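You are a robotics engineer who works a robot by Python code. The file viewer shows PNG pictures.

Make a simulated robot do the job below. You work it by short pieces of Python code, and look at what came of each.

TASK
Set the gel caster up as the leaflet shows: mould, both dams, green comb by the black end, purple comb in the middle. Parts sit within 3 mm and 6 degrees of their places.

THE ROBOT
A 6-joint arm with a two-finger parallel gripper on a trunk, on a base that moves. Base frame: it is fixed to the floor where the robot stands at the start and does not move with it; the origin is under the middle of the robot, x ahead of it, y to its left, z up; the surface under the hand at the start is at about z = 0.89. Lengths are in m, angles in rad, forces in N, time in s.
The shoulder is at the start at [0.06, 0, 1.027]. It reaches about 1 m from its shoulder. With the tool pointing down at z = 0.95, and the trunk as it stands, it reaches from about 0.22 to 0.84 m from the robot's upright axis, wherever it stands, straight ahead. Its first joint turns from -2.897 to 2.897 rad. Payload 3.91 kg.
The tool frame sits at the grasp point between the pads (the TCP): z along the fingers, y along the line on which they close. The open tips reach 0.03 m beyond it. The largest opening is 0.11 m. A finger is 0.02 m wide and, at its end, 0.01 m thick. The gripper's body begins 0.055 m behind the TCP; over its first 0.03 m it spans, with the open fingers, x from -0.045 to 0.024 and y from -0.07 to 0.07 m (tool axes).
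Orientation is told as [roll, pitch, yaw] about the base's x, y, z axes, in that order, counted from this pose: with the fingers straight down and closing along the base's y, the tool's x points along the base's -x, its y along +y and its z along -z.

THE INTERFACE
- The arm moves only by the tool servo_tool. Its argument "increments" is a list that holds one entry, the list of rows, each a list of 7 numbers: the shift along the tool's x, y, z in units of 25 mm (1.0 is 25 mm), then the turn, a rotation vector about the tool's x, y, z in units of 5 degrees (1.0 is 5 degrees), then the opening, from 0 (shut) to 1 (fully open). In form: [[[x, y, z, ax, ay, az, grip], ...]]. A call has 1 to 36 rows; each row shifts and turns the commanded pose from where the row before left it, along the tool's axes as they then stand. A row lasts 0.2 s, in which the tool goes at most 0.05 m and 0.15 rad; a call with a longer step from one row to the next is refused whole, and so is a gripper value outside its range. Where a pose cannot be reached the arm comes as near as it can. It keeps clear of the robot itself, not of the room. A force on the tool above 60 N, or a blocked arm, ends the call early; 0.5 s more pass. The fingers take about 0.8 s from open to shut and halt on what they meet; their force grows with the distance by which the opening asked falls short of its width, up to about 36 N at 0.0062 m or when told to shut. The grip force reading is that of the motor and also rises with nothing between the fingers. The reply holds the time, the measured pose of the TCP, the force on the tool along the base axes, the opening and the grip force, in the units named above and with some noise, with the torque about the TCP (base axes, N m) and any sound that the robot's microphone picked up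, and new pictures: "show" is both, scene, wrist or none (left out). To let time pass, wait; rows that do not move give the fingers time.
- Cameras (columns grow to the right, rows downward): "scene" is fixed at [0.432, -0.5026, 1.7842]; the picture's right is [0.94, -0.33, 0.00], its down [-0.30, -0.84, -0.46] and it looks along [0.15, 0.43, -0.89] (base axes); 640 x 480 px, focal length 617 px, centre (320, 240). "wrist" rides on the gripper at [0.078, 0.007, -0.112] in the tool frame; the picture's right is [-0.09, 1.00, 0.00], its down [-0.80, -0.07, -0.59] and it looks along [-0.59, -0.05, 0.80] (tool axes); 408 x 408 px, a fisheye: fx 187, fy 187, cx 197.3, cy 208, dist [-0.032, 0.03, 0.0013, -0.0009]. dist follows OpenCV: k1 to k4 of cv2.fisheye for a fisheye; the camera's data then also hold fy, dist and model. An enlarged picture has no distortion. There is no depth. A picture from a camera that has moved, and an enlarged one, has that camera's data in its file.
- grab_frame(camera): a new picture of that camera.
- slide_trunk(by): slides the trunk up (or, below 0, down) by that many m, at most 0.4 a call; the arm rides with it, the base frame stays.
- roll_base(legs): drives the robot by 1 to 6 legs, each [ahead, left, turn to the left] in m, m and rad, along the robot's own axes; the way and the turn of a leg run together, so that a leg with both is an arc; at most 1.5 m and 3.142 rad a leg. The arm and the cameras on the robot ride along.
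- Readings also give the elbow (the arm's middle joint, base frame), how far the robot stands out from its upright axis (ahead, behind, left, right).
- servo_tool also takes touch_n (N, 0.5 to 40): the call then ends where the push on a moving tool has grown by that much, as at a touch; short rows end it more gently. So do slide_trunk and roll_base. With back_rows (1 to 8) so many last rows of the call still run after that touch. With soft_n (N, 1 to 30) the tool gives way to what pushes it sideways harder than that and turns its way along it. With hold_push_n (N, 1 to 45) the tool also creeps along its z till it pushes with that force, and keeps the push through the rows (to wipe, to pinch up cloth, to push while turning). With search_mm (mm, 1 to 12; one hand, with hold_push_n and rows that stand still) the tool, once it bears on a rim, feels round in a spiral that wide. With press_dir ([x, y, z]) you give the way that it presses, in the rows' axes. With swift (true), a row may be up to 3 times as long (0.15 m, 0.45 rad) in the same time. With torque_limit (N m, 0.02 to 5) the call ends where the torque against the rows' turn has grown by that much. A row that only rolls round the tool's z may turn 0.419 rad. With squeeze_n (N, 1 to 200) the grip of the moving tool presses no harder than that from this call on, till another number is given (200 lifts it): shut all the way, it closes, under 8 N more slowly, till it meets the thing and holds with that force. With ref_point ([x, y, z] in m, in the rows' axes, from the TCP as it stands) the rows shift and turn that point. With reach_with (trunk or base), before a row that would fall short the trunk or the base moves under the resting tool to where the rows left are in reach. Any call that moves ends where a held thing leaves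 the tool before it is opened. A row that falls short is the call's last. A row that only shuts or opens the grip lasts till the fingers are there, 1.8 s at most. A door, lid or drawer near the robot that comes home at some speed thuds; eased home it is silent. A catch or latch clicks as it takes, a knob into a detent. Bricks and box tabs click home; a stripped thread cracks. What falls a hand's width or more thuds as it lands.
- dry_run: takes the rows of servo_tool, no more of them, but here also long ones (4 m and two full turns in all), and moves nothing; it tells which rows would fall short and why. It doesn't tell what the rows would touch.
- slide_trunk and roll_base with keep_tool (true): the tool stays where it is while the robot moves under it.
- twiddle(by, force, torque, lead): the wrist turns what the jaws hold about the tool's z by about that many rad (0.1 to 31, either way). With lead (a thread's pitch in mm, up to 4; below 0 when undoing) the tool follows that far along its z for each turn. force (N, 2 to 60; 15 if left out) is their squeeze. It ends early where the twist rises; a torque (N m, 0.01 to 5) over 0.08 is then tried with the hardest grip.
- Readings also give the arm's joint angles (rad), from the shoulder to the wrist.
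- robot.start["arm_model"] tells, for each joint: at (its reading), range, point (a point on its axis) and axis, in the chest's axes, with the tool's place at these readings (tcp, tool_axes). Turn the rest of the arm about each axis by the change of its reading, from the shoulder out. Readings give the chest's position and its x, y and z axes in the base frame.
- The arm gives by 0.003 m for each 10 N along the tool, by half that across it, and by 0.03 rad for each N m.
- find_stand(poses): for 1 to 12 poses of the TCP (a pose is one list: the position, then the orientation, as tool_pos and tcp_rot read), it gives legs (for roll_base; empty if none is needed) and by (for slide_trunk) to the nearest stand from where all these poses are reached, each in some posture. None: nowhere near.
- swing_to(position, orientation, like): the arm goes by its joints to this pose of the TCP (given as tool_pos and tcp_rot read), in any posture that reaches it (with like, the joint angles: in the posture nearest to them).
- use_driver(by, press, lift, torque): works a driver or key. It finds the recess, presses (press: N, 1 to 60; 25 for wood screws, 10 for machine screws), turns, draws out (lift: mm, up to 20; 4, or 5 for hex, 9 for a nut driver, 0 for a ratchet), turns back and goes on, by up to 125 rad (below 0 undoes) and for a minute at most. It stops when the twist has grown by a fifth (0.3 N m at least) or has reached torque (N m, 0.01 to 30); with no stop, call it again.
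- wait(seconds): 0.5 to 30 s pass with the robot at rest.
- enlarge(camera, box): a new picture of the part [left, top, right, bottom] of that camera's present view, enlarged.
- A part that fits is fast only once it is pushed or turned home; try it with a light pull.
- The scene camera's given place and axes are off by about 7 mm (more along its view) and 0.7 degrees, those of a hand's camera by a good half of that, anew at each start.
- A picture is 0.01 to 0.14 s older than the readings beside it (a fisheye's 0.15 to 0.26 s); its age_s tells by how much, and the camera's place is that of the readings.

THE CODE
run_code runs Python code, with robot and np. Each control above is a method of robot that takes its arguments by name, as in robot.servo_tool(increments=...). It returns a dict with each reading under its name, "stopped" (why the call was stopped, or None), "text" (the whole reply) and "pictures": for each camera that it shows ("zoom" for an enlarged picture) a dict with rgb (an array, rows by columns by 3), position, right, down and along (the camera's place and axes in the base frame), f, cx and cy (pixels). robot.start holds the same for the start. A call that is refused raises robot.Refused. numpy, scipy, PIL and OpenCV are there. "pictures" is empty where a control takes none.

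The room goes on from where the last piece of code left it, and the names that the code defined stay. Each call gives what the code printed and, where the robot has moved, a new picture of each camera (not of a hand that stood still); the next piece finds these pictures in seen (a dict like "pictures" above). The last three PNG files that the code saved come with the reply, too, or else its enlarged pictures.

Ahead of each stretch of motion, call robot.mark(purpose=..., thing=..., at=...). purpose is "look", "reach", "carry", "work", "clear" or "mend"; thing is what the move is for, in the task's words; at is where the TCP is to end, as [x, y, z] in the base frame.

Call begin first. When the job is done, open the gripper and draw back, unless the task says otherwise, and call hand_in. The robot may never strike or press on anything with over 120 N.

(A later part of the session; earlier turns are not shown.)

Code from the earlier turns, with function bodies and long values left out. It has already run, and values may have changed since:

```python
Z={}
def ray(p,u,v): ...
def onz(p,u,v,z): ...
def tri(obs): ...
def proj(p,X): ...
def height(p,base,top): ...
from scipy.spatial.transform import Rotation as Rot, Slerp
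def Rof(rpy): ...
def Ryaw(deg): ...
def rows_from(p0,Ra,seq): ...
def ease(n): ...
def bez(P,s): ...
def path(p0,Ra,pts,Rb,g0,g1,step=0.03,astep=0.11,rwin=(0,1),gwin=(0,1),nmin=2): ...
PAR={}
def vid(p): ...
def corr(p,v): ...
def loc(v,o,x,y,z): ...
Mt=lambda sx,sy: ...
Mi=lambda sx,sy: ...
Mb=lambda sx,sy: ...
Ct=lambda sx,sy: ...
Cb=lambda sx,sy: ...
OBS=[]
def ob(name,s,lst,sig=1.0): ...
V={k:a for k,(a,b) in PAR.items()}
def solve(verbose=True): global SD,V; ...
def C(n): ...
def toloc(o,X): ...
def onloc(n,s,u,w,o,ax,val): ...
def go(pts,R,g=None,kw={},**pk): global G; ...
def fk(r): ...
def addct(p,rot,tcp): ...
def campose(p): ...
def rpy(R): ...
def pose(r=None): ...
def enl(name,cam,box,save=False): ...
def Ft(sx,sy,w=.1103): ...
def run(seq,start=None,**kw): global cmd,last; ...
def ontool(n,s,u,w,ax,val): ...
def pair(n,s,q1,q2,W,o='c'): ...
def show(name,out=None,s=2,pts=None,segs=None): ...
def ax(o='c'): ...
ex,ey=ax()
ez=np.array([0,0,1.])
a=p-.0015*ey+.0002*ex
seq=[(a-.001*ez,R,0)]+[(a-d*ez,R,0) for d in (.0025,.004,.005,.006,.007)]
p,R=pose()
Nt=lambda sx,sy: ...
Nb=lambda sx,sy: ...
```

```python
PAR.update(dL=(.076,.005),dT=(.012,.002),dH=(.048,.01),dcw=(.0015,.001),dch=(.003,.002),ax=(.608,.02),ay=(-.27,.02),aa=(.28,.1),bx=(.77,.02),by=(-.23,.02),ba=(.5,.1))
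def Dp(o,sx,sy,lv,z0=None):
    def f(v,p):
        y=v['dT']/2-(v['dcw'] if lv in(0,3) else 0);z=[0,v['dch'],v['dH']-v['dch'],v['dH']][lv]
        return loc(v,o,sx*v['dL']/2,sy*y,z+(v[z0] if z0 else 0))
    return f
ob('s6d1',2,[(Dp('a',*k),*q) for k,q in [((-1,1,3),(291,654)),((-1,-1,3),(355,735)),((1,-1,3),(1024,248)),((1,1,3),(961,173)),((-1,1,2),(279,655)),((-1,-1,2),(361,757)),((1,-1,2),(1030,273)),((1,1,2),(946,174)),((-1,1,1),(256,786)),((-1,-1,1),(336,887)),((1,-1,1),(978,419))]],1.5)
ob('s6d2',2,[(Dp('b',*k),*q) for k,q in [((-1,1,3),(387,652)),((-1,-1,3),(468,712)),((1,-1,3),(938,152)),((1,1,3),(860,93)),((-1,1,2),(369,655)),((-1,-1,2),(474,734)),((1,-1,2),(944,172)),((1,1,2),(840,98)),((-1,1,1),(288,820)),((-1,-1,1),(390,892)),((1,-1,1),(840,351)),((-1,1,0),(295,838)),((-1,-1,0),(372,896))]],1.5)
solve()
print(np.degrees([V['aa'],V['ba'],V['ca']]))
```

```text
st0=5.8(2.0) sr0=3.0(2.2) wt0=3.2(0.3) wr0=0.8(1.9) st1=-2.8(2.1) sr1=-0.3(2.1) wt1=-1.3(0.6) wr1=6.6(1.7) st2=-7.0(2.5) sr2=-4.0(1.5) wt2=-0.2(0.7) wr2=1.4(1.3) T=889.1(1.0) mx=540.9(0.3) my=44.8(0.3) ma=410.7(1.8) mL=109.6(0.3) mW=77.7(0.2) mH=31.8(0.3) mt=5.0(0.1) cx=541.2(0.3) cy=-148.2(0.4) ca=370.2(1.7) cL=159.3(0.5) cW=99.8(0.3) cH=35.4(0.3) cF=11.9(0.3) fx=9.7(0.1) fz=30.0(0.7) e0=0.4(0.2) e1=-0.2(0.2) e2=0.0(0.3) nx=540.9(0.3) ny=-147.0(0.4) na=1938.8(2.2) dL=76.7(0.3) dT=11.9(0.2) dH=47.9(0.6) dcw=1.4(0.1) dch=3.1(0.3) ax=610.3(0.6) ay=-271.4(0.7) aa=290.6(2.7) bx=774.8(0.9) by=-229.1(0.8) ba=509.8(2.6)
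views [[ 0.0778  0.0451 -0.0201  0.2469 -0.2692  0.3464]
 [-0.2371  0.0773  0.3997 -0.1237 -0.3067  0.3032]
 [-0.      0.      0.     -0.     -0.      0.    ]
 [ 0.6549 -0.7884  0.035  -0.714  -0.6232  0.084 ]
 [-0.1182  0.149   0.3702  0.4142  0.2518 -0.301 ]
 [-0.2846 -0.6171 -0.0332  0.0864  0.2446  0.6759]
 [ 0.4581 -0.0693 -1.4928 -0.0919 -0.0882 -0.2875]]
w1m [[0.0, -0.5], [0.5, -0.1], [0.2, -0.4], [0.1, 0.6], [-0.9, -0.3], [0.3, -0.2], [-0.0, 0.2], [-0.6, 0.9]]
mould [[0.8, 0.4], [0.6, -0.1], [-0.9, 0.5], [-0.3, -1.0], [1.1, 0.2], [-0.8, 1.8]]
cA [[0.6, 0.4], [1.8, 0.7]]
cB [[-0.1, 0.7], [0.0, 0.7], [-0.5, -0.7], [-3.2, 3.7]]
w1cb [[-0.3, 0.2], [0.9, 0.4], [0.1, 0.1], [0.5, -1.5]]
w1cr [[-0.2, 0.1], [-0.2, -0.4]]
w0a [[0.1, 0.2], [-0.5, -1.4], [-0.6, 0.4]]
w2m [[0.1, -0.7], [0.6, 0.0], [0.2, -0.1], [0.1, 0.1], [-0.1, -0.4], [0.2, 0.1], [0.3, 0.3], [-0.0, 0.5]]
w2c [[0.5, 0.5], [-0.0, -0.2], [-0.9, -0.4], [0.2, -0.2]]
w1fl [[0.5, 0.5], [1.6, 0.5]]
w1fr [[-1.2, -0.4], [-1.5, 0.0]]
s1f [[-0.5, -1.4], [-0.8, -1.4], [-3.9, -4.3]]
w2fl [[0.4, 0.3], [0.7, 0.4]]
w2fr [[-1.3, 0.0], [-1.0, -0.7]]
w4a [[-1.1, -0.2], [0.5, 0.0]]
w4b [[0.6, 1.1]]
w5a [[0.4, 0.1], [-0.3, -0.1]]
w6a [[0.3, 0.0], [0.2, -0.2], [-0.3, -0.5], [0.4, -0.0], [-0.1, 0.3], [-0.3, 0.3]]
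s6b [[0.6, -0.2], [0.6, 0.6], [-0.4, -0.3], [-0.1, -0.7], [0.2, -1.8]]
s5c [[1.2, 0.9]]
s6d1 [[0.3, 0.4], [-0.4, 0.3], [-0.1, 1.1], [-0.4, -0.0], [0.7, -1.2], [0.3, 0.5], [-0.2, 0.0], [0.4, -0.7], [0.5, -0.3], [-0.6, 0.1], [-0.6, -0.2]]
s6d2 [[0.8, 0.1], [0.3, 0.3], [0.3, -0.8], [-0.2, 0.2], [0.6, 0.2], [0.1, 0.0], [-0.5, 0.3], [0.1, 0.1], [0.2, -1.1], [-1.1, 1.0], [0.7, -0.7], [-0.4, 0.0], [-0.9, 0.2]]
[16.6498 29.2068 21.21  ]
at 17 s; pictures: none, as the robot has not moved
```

```python
ex,ey=ax()
p,R=pose();a=p-.0010*ey
robot.mark(purpose='clear',thing='mould',at=(a+.03*ez).tolist())
seq=[(a,R,0),(a,R,0),(a,R,.85)]+path(a,R,[a+.03*ez],R,.85,.85,step=.02);G=.85
run(seq,start=(p,R))
A=loc(V,'a',0,0,0);A[2]=.950
robot.mark(purpose='reach',thing='first dam',at=A.tolist())
p,R=pose()
go([p+.04*ez,A+.075*ez,A+.035*ez],Ryaw(np.degrees(V['aa'])),.36,rwin=(.08,.92),gwin=(.3,.9),astep=.14,step=.035)
enl('w7','wrist',[160,118,230,218]);show('w7')
enl('w7c','wrist',[225,85,345,215]);show('w7c')
```

```text
t: 18.5 | tool_pos: [0.543, -0.1483, 0.981] | tcp_rot: [-0.001, -0.001, -1.198] | wrist_force: [0.5, -0.6, 0.4] | wrist_torque: [0.0, -0.01, 0.01] | grip_width: 0.0934 | grasp_force: 0.0 | joint angles: [0.168, 0.621, 0.0, 1.459, -0.002, 1.063, 1.031]
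pose [ 0.5422 -0.147   0.9789] [ -0.0532   0.1227 -68.5505] err mm [ 1.1  1.2 -1.5] deg [0.14 0.07 0.07]
t: 22.4 | tool_pos: [0.6102, -0.2738, 0.9866] | tcp_rot: [-0.004, -0.002, 0.295] | wrist_force: [-0.4, -0.9, -0.7] | wrist_torque: [-0.02, 0.01, 0.0] | grip_width: 0.0396 | grasp_force: 0.0 | joint angles: [0.354, 0.826, 0.0, 1.068, -0.002, 1.239, -0.648]
pose [ 0.6102 -0.2725  0.9858] [-0.1574 -0.1926 16.9095] err mm [-0.1 -1.1  0.8] deg [-0.1  -0.23  0.26]
at 22 s; pictures: scene, wrist, w7.png, w7c.png
```

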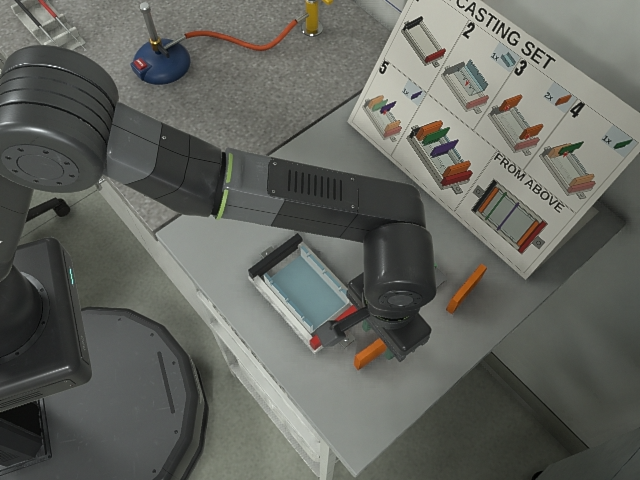

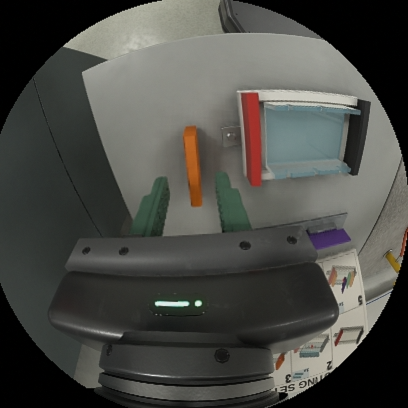

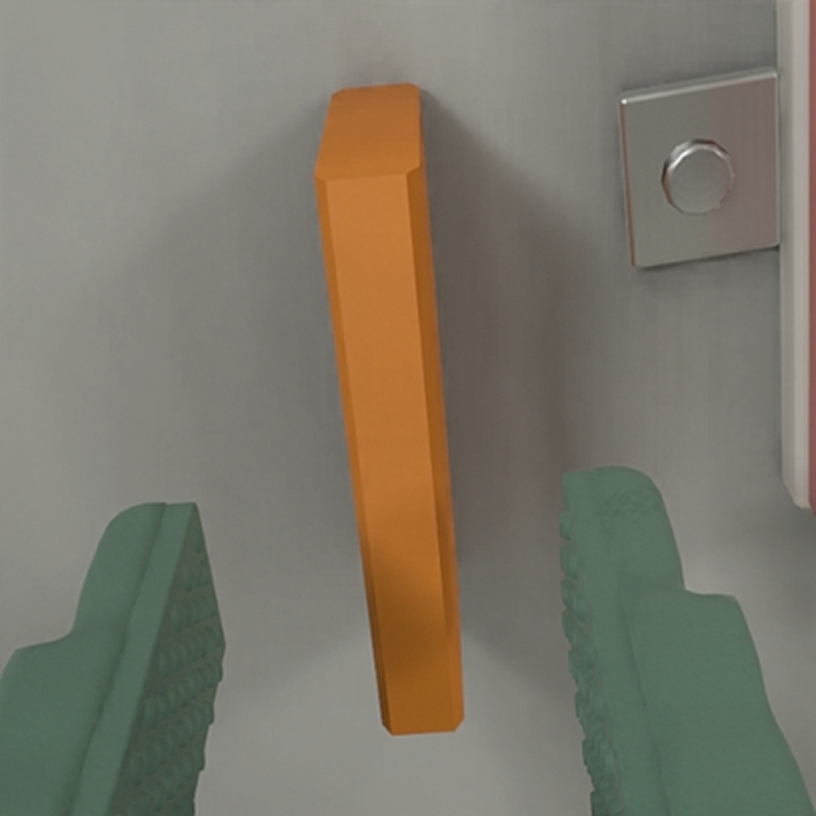

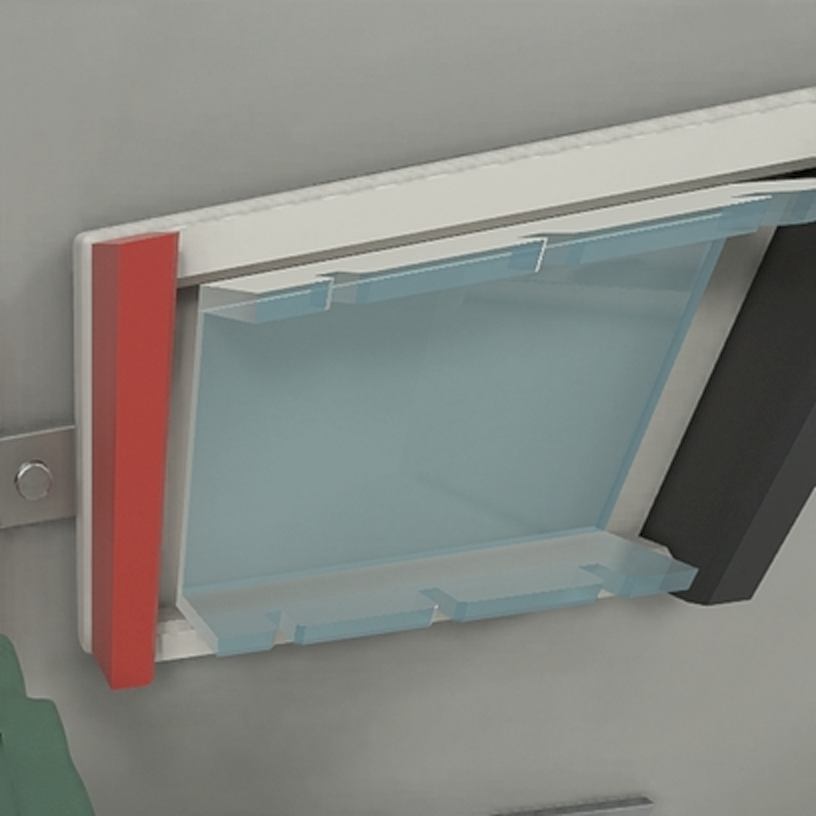

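```python
ob('w7',2,[(Dp('a',*k),*q) for k,q in [((-1,-1,3),(326,181)),((-1,1,3),(407,174)),((1,-1,3),(391,735)),((1,1,3),(454,731)),((-1,-1,2),(314,174)),((-1,1,2),(422,164)),((1,-1,2),(382,724)),((1,1,2),(464,719)),((-1,-1,0),(341,89)),((-1,1,0),(408,83))]],1.0)
ob('w7',2,[(Ft(1,-1,.0396),196,502),(Ft(-1,-1,.0396),226,649),(Ft(1,1,.0396),563,473)],1.5)
ob('w7c',2,[(Ct(-1,-1),119,244),(Ct(1,-1),110,689),(Cb(-1,-1),92,242),(Ct(1,1),750,599)],.7)
PAR.update(ox=(.5413,.005),oy=(-.148,.005),oa=(.371+np.pi/2,.02))
Ot=lambda sx,sy:(lambda v,p:loc(v,'o',sx*v['mL']/2,sy*v['mW']/2,v['mH']+v['cF']))
ob('w7c',2,[(Ot(-1,1),256,298),(Ot(-1,-1),217,657),(Ot(1,-1),689,588)],1.0)
solve(False)
def rep(*ns):
    for n in ns:
        print(n,[np.round(proj(C(n),f(V,Z[n]))[0]-(u,w),1).tolist() for m,f,u,w,s in OBS if m==n])
rep('w7','w7c')
print('mould in caster',toloc('c',loc(V,'o',0,0,0))*1000,np.degrees(V['oa']-V['ca'])-90)
Q=np.array([onz(C('w7'),u/2,w/2,V['T']+V['dH']) for u,w in [(326,181),(407,174),(391,735),(454,731)]])
print(Q.mean(0),loc(V,'a',0,0,V['dH']),np.degrees(V['aa']),V['T'])
```

```text
w7 [[0.1, 0.9], [0.6, 0.9], [0.6, 1.3], [0.7, 1.2], [0.6, 1.4], [-0.6, 1.9], [0.4, 1.2], [0.3, 0.9], [1.9, -0.0], [1.2, 0.1], [3.3, 0.0], [2.9, -0.7], [-3.7, 0.1]]
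w7c [[1.7, 0.2], [1.2, 1.2], [1.1, 0.6], [1.4, 1.4], [1.1, 0.1], [0.6, 1.7], [1.6, 1.2]]
mould in caster [ 0.6971 -1.0436  0.    ] 0.39967625947613783
[ 0.6103 -0.2717  0.9361] [ 0.6106 -0.2715  0.9361] 16.597202459609182 0.8884429103313372
at 22 s; pictures: none, as the robot has not moved
```

```python
enl('s7a','scene',[243,230,333,297]);show('s7a')
enl('s7b','scene',[280,270,360,345]);show('s7b')
st=pose();Ra_=Ryaw(16.6);tg=np.array([0.6103,-0.2716,0.9495])
seq=path(*st,[tg],Ra_,G,.24,step=0.015)+[(tg,Ra_,0.0)];G=0.0
run(seq,start=st,squeeze_n=18)
enl('w8','wrist',[150,118,246,232]);show('w8')
```

```text
t: 25.5 | tool_pos: [0.6095, -0.2694, 0.9514] | tcp_rot: [0.003, 0.005, 0.288] | wrist_force: [-0.6, -0.1, 0.1] | wrist_torque: [-0.02, -0.02, -0.02] | grip_width: 0.011 | grasp_force: 15.8 | joint angles: [0.353, 0.869, 0.0, 1.098, 0.002, 1.176, -0.639]
pose [ 0.6108 -0.2712  0.9501] [ 0.3635  0.158  16.4965] err mm [0.5 0.4 0.6] deg [ 0.3   0.26 -0.1 ]
at 26 s; pictures: scene, wrist, s7a.png, s7b.png, w8.png
```

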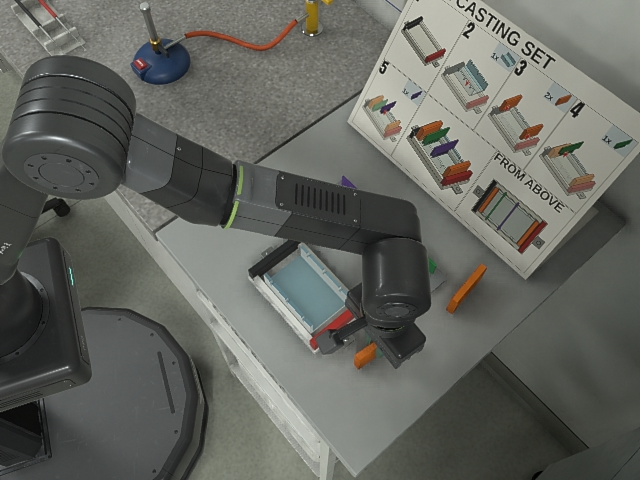

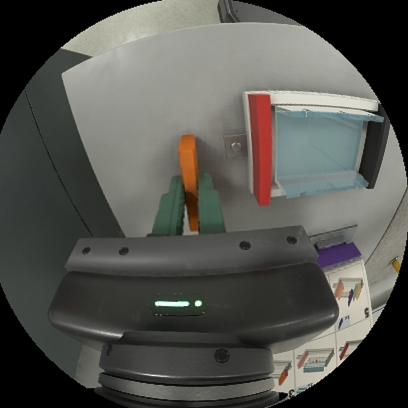

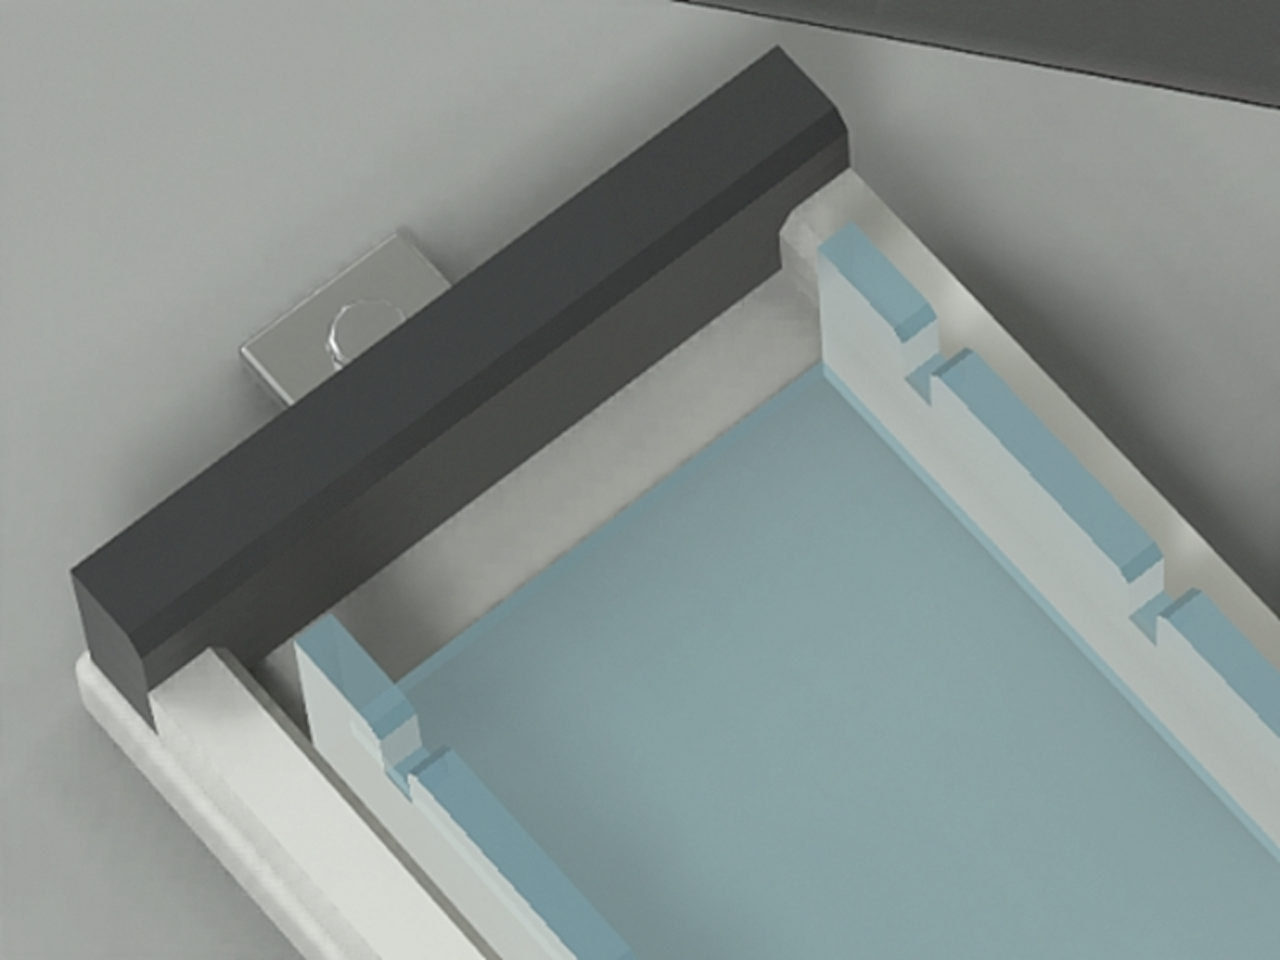

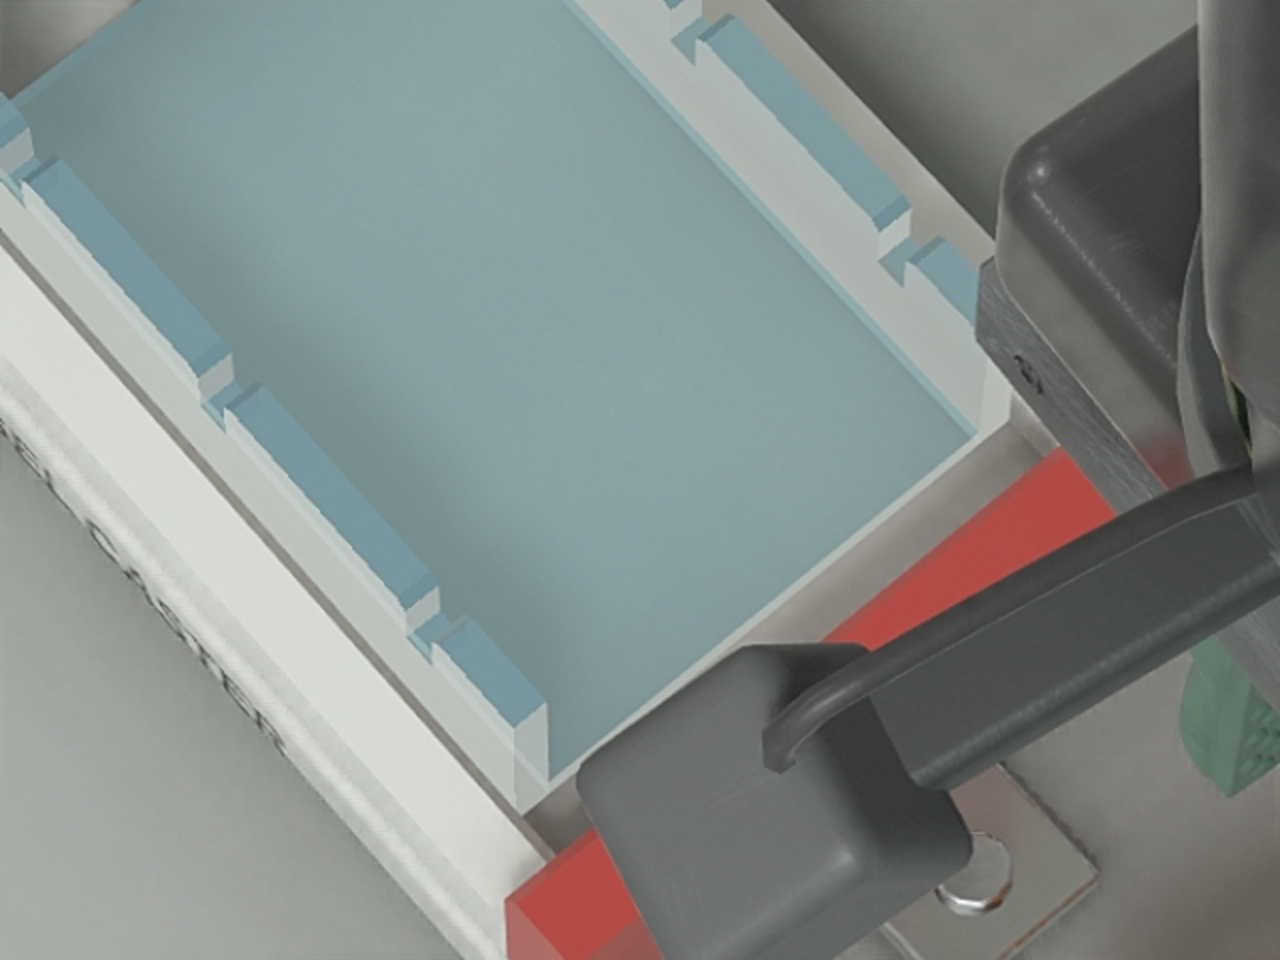

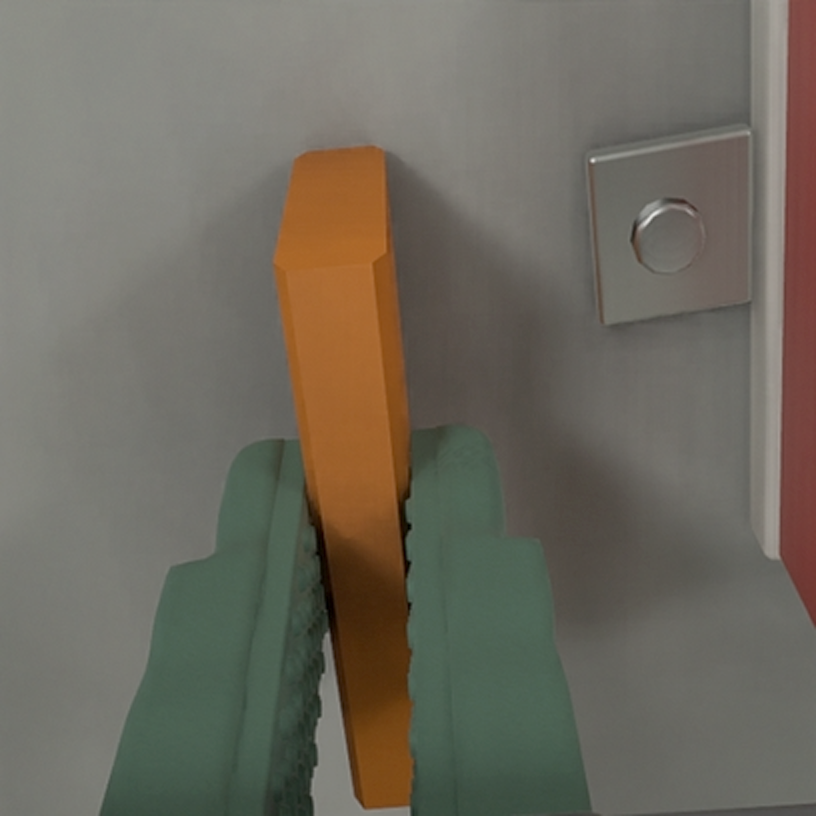

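```python
Oi=lambda sx,sy:(lambda v,p:loc(v,'o',sx*v['mL']/2,sy*(v['mW']/2-v['mt']),v['mH']+v['cF']))
ob('s7a',2,[(Ot(1,1),295,639),(Oi(1,1),331,613),(Ot(1,-1),851,223),(Oi(1,-1),818,248),(Ct(-1,1),71,570),(Ct(1,1),778,45)],1.2)
ob('s7b',2,[(Ot(-1,1),513,728),(Oi(-1,1),547,701)],1.2)
solve(False);rep('s7a','s7b','w7c')
print('mould in caster',toloc('c',loc(V,'o',0,0,0))*1000,np.degrees(V['oa']-V['ca'])-90)
pG,RG=pose();zt=pG[2]-V['T']-V['dH']
print([ontool('w8',2,*q,2,zt) for q in [(286,270),(372,263),(364,809)]],[ontool('w8',2,*q,2,zt+V['dH']) for q in [(305,152),(374,146)]])
seat=loc(V,'c',0,-.0613,0);seat[2]=pG[2]+.012
Rd=Ryaw(np.degrees(V['ca']))
robot.mark(purpose='carry',thing='first dam',at=seat.tolist())
go([pG+.07*ez,seat+.07*ez,seat+.040*ez],Rd,rwin=(.2,.9),step=.028)
enl('w9','wrist',[140,108,256,232]);show('w9')
enl('s9','scene',[285,270,385,358]);show('s9')
```

```text
s7a [[0.2, 1.1], [0.3, 0.4], [0.3, -0.9], [-0.5, -0.3], [0.2, 0.5], [0.7, 0.3]]
s7b [[1.0, -0.3], [0.5, -0.2]]
w7c [[1.6, 0.3], [1.2, 1.2], [1.1, 0.8], [1.4, 1.5], [2.4, -1.3], [0.7, 1.0], [1.4, 1.6]]
mould in caster [ 0.5796 -0.7965  0.    ] 0.08660599036876704
[array([37.062 , -4.7698, 14.1357]), array([37.0025,  4.2167, 14.1357]), array([-40.1609,  -4.7206,  14.1357])] [array([37.0666, -5.5613, 61.6725]), array([37.0179,  3.8372, 61.6725])]
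t: 28.0 | tool_pos: [0.5609, -0.2052, 1.0023] | tcp_rot: [-0.004, 0.004, 0.369] | wrist_force: [0.0, 0.0, -0.2] | wrist_torque: [0.0, -0.02, 0.01] | grip_width: 0.011 | grasp_force: 15.8 | joint angles: [0.265, 0.663, 0.0, 1.312, -0.007, 1.164, -0.63]
pose [ 0.5627 -0.2054  1.0026] [-0.1948  0.0987 21.1216] err mm [-0.8  0.2  0.4] deg [-0.22  0.02 -0.1 ]
at 28 s; pictures: scene, wrist, w9.png, s9.png
```

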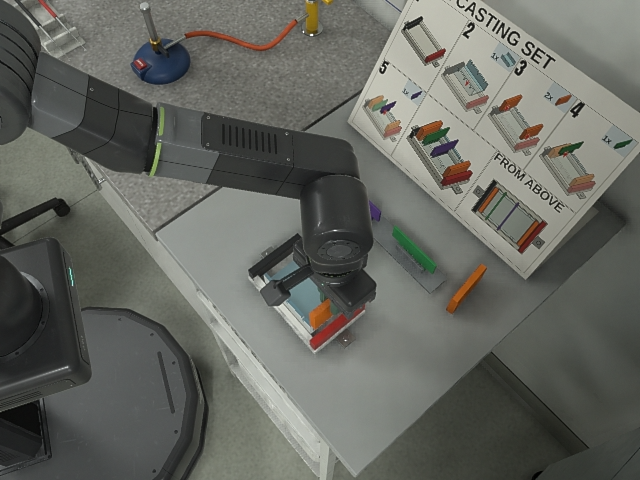

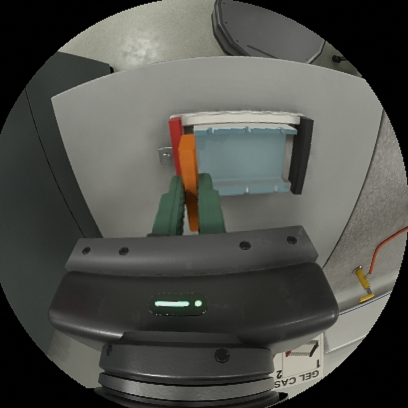

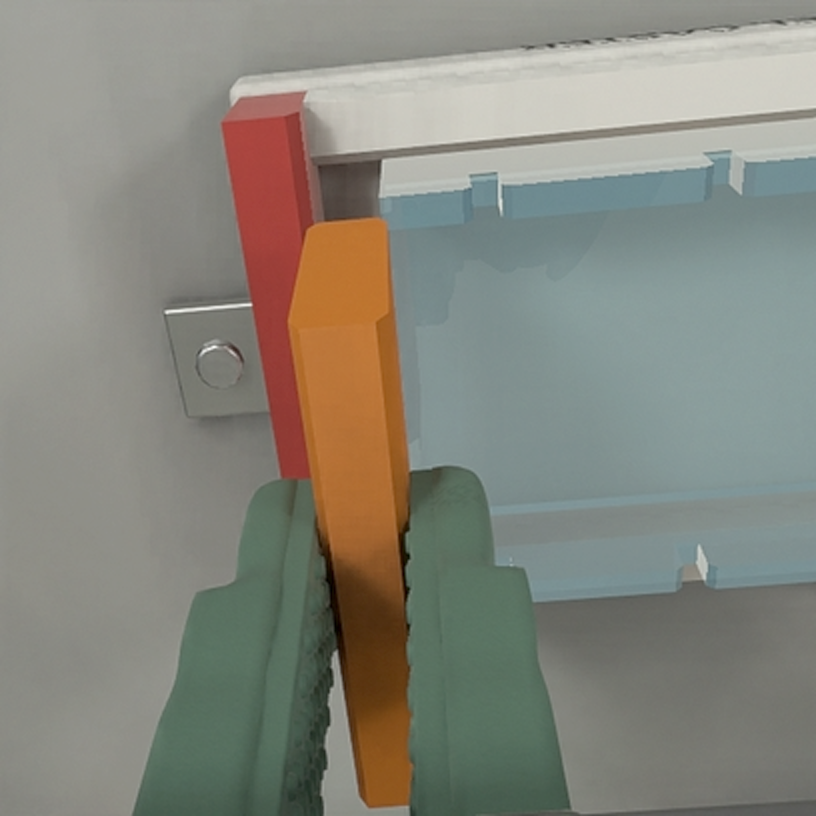

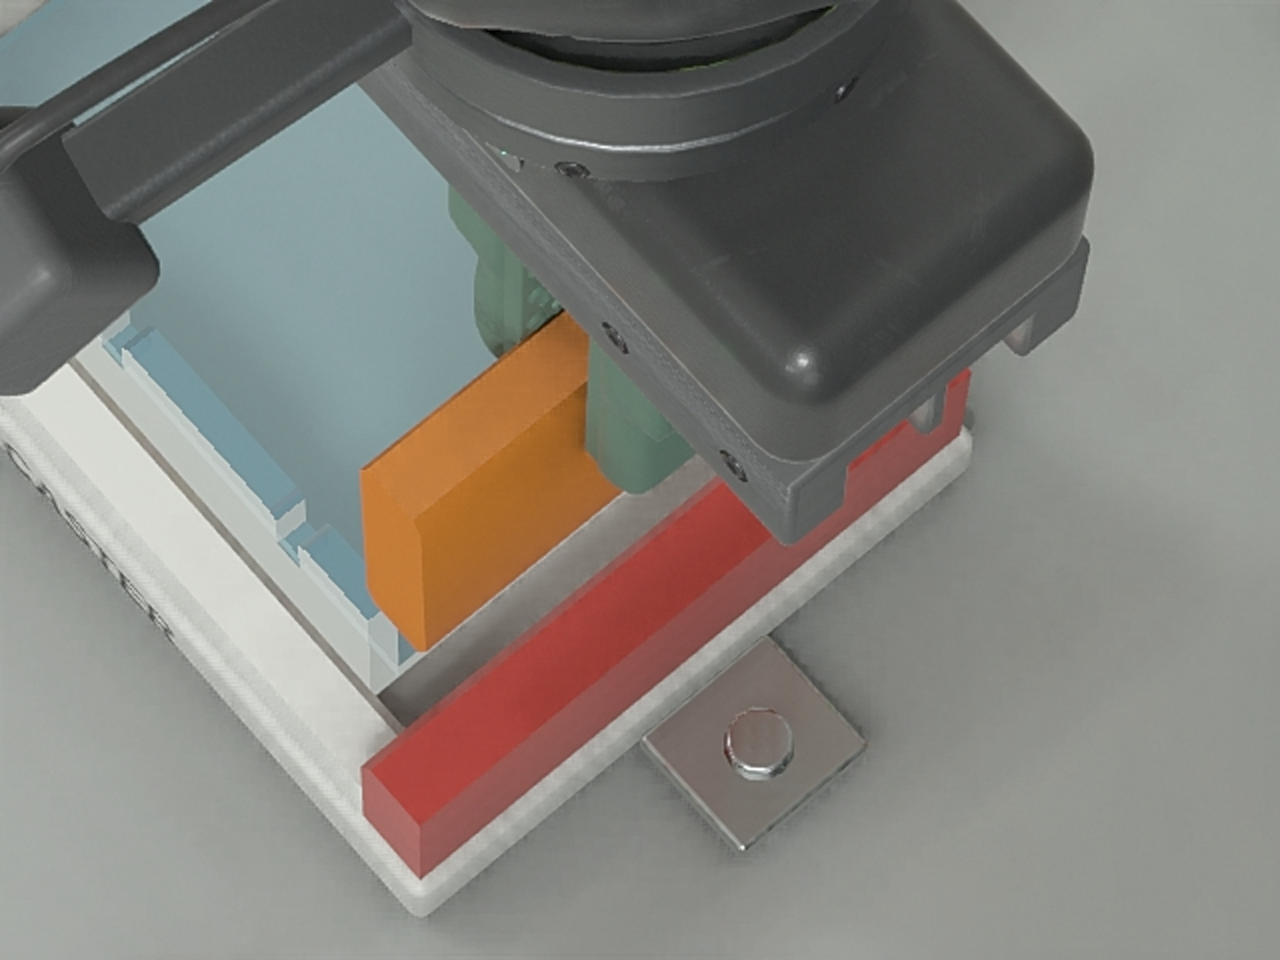

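```python
enl('w9a','wrist',[160,102,224,166]);show('w9a')
enl('w9b','wrist',[240,105,325,200]);show('w9b')
```

```text
at 28 s; pictures: w9a.png, w9b.png
```

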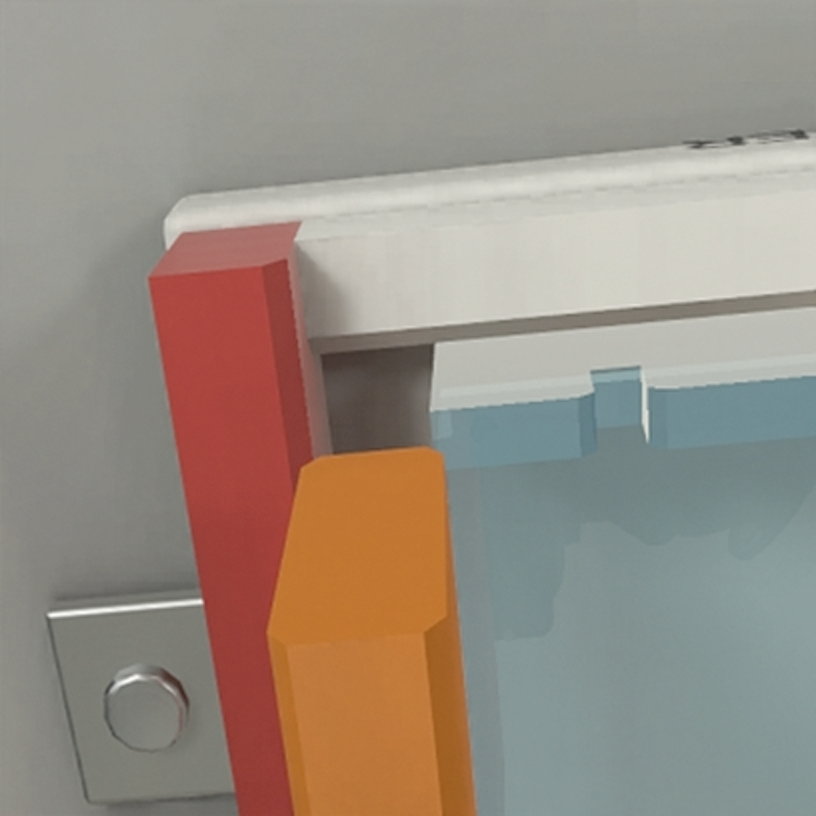

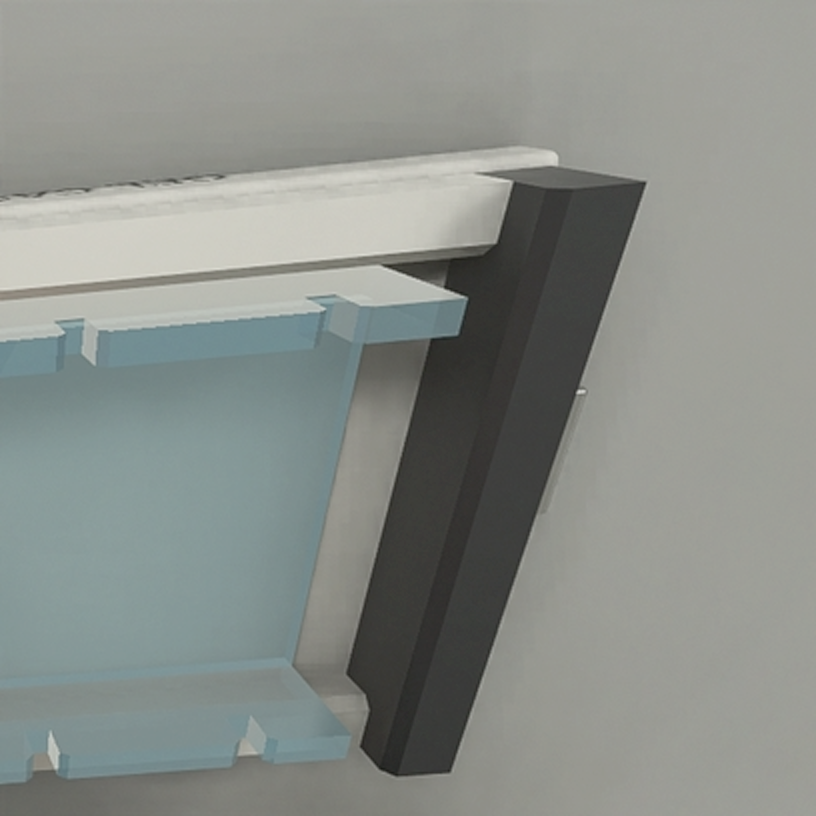

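```python
ob('w9a',2,[(Ct(-1,-1),149,278),(Cb(-1,-1),181,233),(Ot(-1,1),430,412)],1.0)
ob('w9b',2,[(Ct(-1,1),646,181),(Ct(1,1),450,772),(Ot(1,1),468,297),(Oi(1,1),459,335),(Ot(1,-1),346,759)],.8)
solve(False);rep('w9a','w9b')
print('mould in caster',toloc('c',loc(V,'o',0,0,0))*1000,np.degrees(V['oa']-V['ca'])-90, np.degrees(V['ca']))
p,R=pose();hb=p[2]-pG[2]
print('wall inner',onloc('w9a',2,302,222,'c',2,V['cF']),onloc('w9a',2,287,259,'c',2,V['cH']-.003),'outer',onloc('w9a',2,149,278,'c',2,V['cH']))
print('mould end',onloc('w9a',2,430,412,'c',2,V['cF']+V['mH']))
print('dam foot',onloc('w9a',2,301,466,'c',2,hb+.003),onloc('w9a',2,444,455,'c',2,hb+.003))
print('dam top',onloc('w9a',2,268,632,'c',2,hb+.045),onloc('w9a',2,447,616,'c',2,hb+.045),onloc('w9',2,360,797,'c',2,hb+.045))
print('scene',onloc('s9',2,368,467,'c',2,hb+.048),onloc('s9',2,415,517,'c',2,hb+.048),onloc('s9',2,427,651,'c',2,hb+.003))
print('tcp',toloc('c',p)*1000)
```

```text
w9a [[4.7, 0.6], [4.0, 1.2], [4.2, 1.2]]
w9b [[0.6, 0.7], [0.5, -0.2], [1.1, 0.7], [0.7, 0.2], [0.9, -0.8]]
mould in caster [ 0.5317 -0.8454  0.    ] 0.03696311705752464 21.22526729452518
wall inner [-50.2263 -68.651   12.05  ] [-50.1825 -68.5966  32.6597] outer [-50.2042 -80.7902  35.6597]
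mould end [-38.6716 -56.6281  43.9848]
dam foot [-37.9229 -67.4712  55.4469] [-37.7362 -55.3666  55.4469]
dam top [-37.7766 -66.7942  97.4469] [-37.7801 -54.7779  97.4469] [ 39.4739 -66.7907  97.4469]
scene [-37.8281 -55.8761 100.4469] [-37.6388 -64.8797 100.4469] [-37.9352 -67.3013  55.4469]
tcp [ -0.7512 -60.5847 114.3709]
at 28 s; pictures: none, as the robot has not moved
```

```python
ex,ey=ax()
p,R=pose()
foot_t=R.T@(loc(V,'c',.0007,-.0614,hb+.003)-p)
Rd=Rot.from_euler('z',V['ca']-rpy(RG)[2]-np.radians(.05)).as_matrix()@RG
def tcp_for(pt_t,X,R): return X-R@pt_t
tg=tcp_for(foot_t,loc(V,'c',-.0001,-.0622,.0485),Rd)
go([tg],Rd,step=.004,nmin=3)
enl('w10a','wrist',[160,102,224,166]);show('w10a')
p,R=pose();print('foot',toloc('c',p+R@foot_t)*1000)
```

```text
t: 28.9 | tool_pos: [0.5637, -0.2057, 0.9951] | tcp_rot: [0.002, 0.0, 0.367] | wrist_force: [0.4, 0.3, -0.5] | wrist_torque: [-0.01, -0.02, 0.02] | grip_width: 0.011 | grasp_force: 15.5 | joint angles: [0.271, 0.675, 0.0, 1.316, 0.002, 1.148, -0.639]
pose [ 0.5625 -0.2059  0.9939] [ 0.2858 -0.1787 21.0818] err mm [ 0.1  1.1 -1.7] deg [ 0.05 -0.34 -0.09]
foot [  0.7022 -61.3131  46.7689]
at 29 s; pictures: scene, wrist, w10a.png
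```

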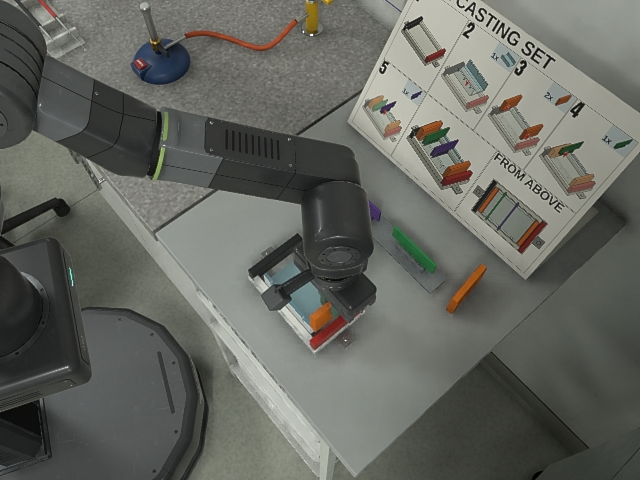

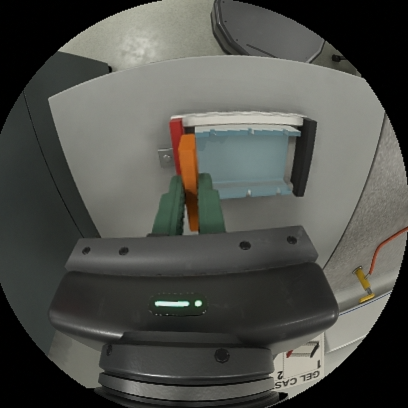

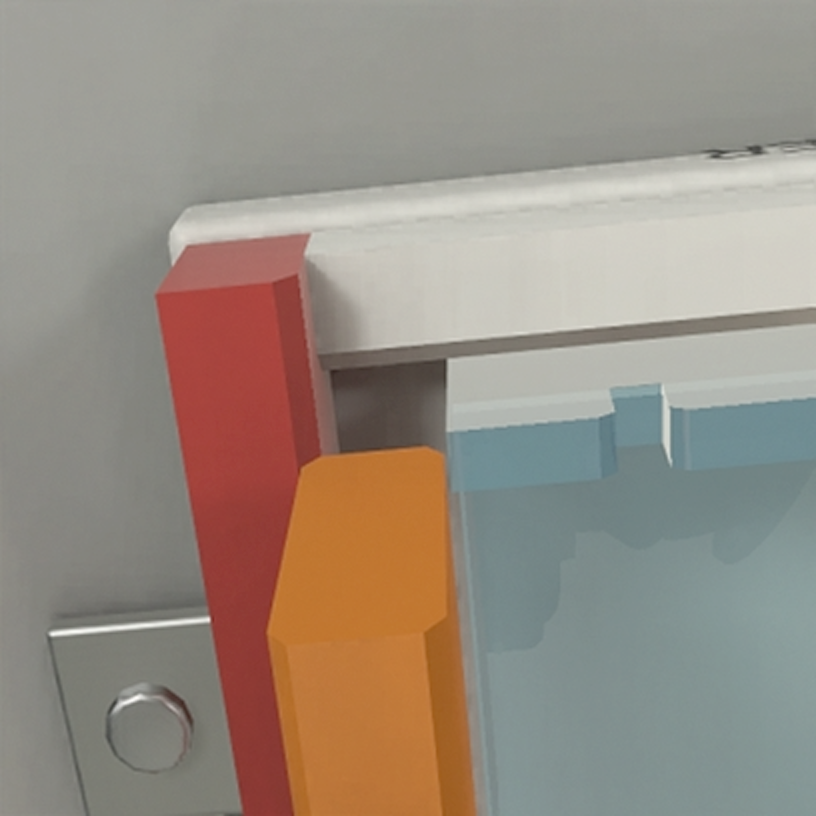

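```python
p,R=pose();hb=p[2]-pG[2];n='w10a'
print('wall inner',onloc(n,2,312,232,'c',2,V['cF']),onloc(n,2,298,273,'c',2,V['cH']-.003),'outer',onloc(n,2,156,294,'c',2,V['cH']))
print('mould end',onloc(n,2,447,432,'c',2,V['cF']+V['mH']))
print('dam foot',onloc(n,2,301,466,'c',2,hb+.003),onloc(n,2,444,455,'c',2,hb+.003))
print('dam top',onloc(n,2,268,632,'c',2,hb+.045),onloc(n,2,447,616,'c',2,hb+.045))
```

```text
wall inner [-50.3448 -66.6253  12.05  ] [-50.2932 -66.6997  32.6597] outer [-50.2633 -78.7386  35.6597]
mould end [-38.8932 -54.8858  43.9848]
dam foot [-37.9773 -67.3373  46.7659] [-37.7569 -55.2514  46.7659]
dam top [-38.053  -67.0051  88.7659] [-38.0151 -55.0129  88.7659]
at 29 s; pictures: none, as the robot has not moved
```

```python
p,R=pose();a=p+.0006*ey-.0006*ex
zs=np.r_[np.linspace(p[2]-.003,pG[2]+.015,7),pG[2]+np.array([.0132,.012,.011,.010,.009])]
seq=[(np.array([a[0],a[1],z]),R,0) for z in zs]
run(seq,start=(p,R),touch_n=6)
p,R=pose();print('foot height',(p[2]-pG[2])*1000)
enl('w11a','wrist',[155,102,229,176]);show('w11a')
enl('s11','scene',[285,270,385,358]);show('s11')
```

```text
t: 31.5 | tool_pos: [0.5607, -0.2075, 0.9619] | tcp_rot: [0.002, 0.002, 0.367] | wrist_force: [2.4, 0.3, 4.4] | wrist_torque: [-0.03, 0.03, -0.01] | grip_width: 0.011 | grasp_force: 15.8 | joint angles: [0.272, 0.717, 0.0, 1.351, 0.002, 1.075, -0.641]
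pose [ 0.5613 -0.2057  0.9625] [ 0.181  -0.0456 21.1232] err mm [-0.5 -0.2  3.4] deg [-0.15  0.09  0.04]
foot height 12.396734339125137
at 32 s; pictures: scene, wrist, w11a.png, s11.png
```

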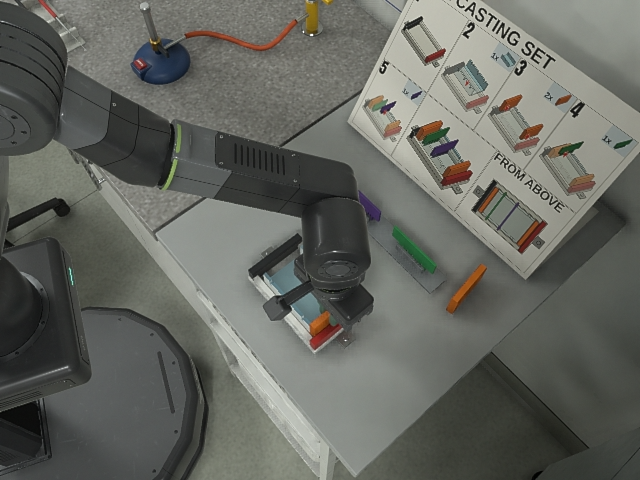

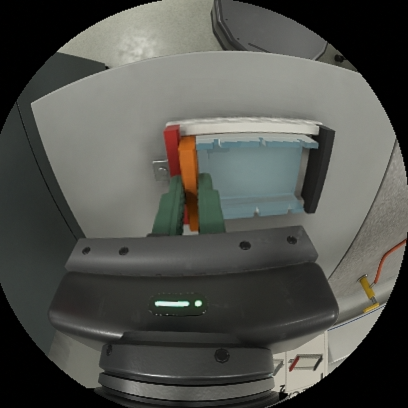

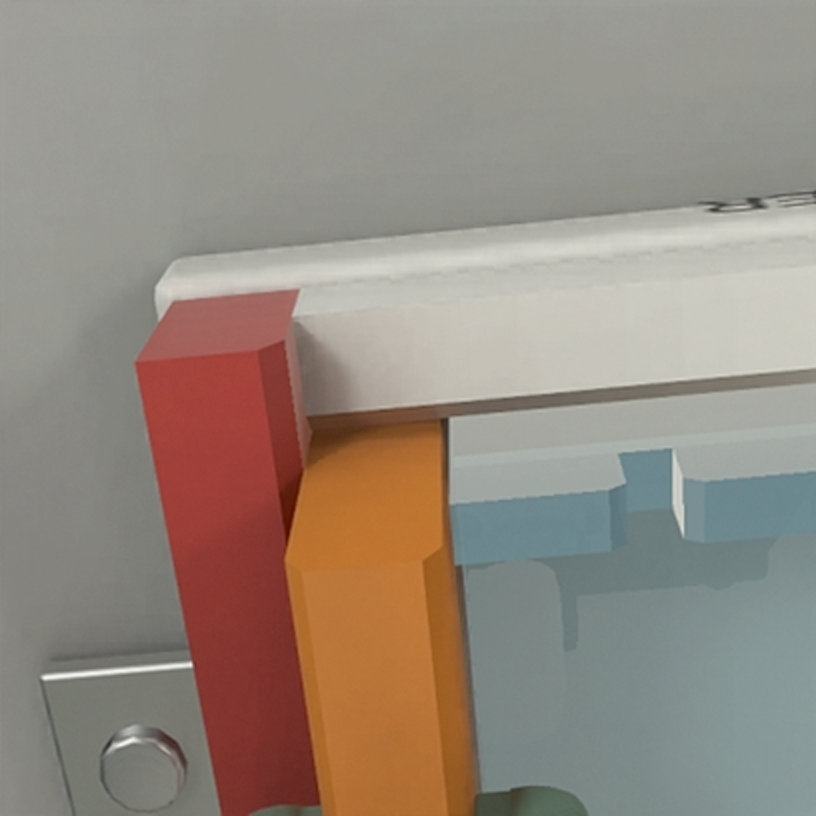

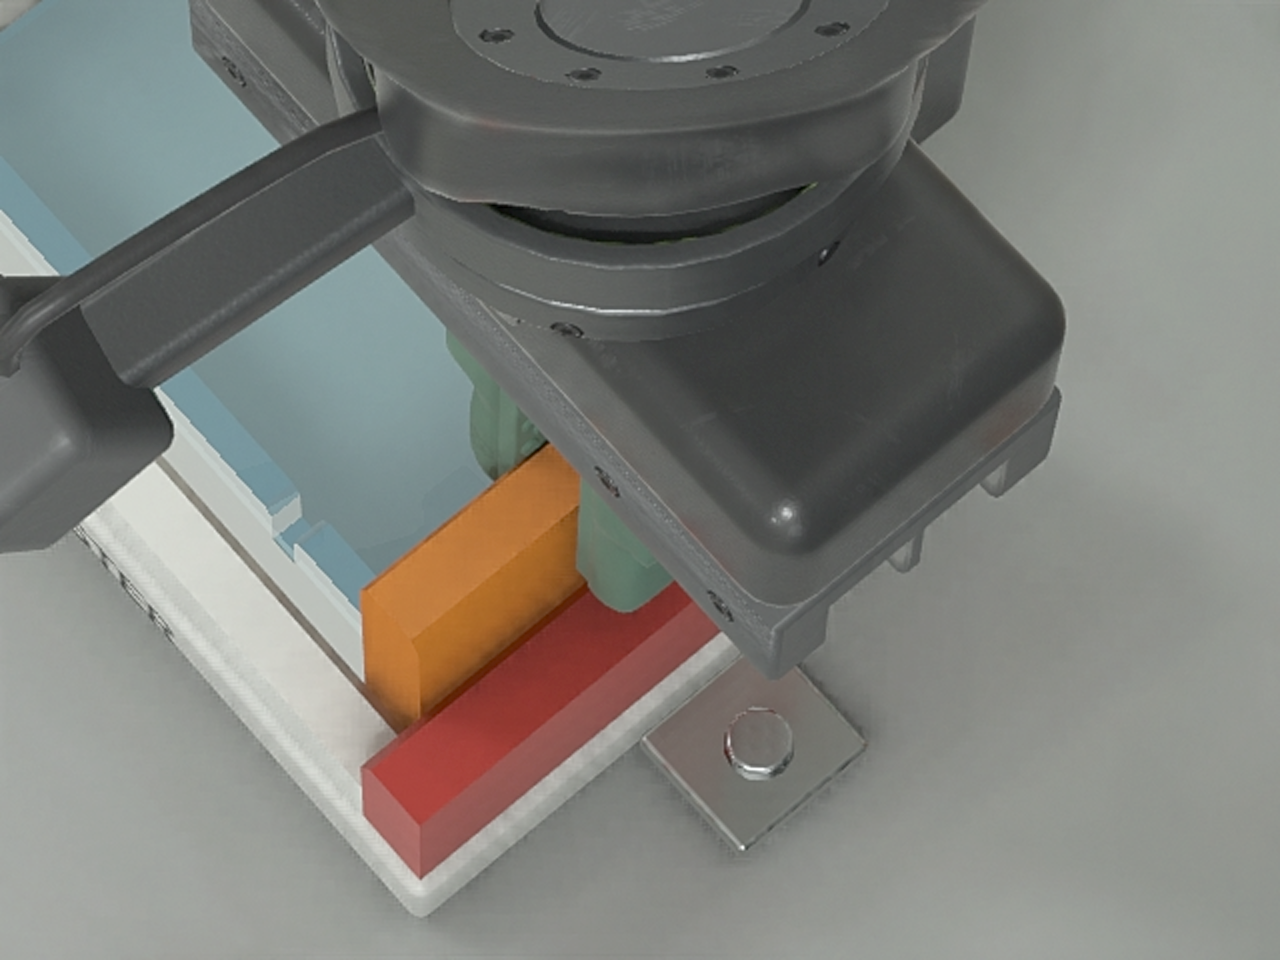

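```python
p,R=pose()
robot.mark(purpose='clear',thing='first dam',at=(p+.028*ez).tolist())
seq=[(p,R,.27)]+path(p,R,[p+.028*ez],R,.27,.30,step=.02);G=.30
run(seq,start=(p,R))
B=loc(V,'b',0,0,0);B[2]=.950
robot.mark(purpose='reach',thing='second dam',at=B.tolist())
p,R=pose()
go([p+.035*ez,B+.075*ez,B+.035*ez],Ryaw(np.degrees(V['ba'])),.33,rwin=(.1,.9),gwin=(.2,.9),step=.035)
enl('w12','wrist',[160,118,230,218]);show('w12')
enl('w12g','wrist',[225,95,335,200]);show('w12g')
enl('s12','scene',[235,225,385,365]);show('s12')
```

```text
t: 33.6 | tool_pos: [0.5628, -0.208, 0.989] | tcp_rot: [0.005, 0.004, 0.367] | wrist_force: [-1.0, 0.2, -0.5] | wrist_torque: [-0.02, 0.0, 0.0] | grip_width: 0.0333 | grasp_force: 0.0 | joint angles: [0.271, 0.684, 0.0, 1.321, 0.003, 1.14, -0.641]
pose [ 0.5623 -0.2064  0.9874] [ 0.2817  0.0744 21.1725] err mm [ 1.1 -0.6 -3.2] deg [0.05 0.15 0.05]
t: 35.8 | tool_pos: [0.7736, -0.2311, 0.9873] | tcp_rot: [0.003, 0.001, 0.507] | wrist_force: [-0.7, -0.2, 0.5] | wrist_torque: [0.01, 0.02, -0.03] | grip_width: 0.0364 | grasp_force: 0.1 | joint angles: [0.225, 1.204, 0.0, 0.319, 0.0, 1.618, -0.733]
pose [ 0.7754 -0.2319  0.9867] [ 0.1091  0.0233 29.0183] err mm [-0.6 -2.4  1.7] deg [ 0.08  0.07 -0.21]
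at 36 s; pictures: scene, wrist, w12.png, w12g.png, s12.png
```

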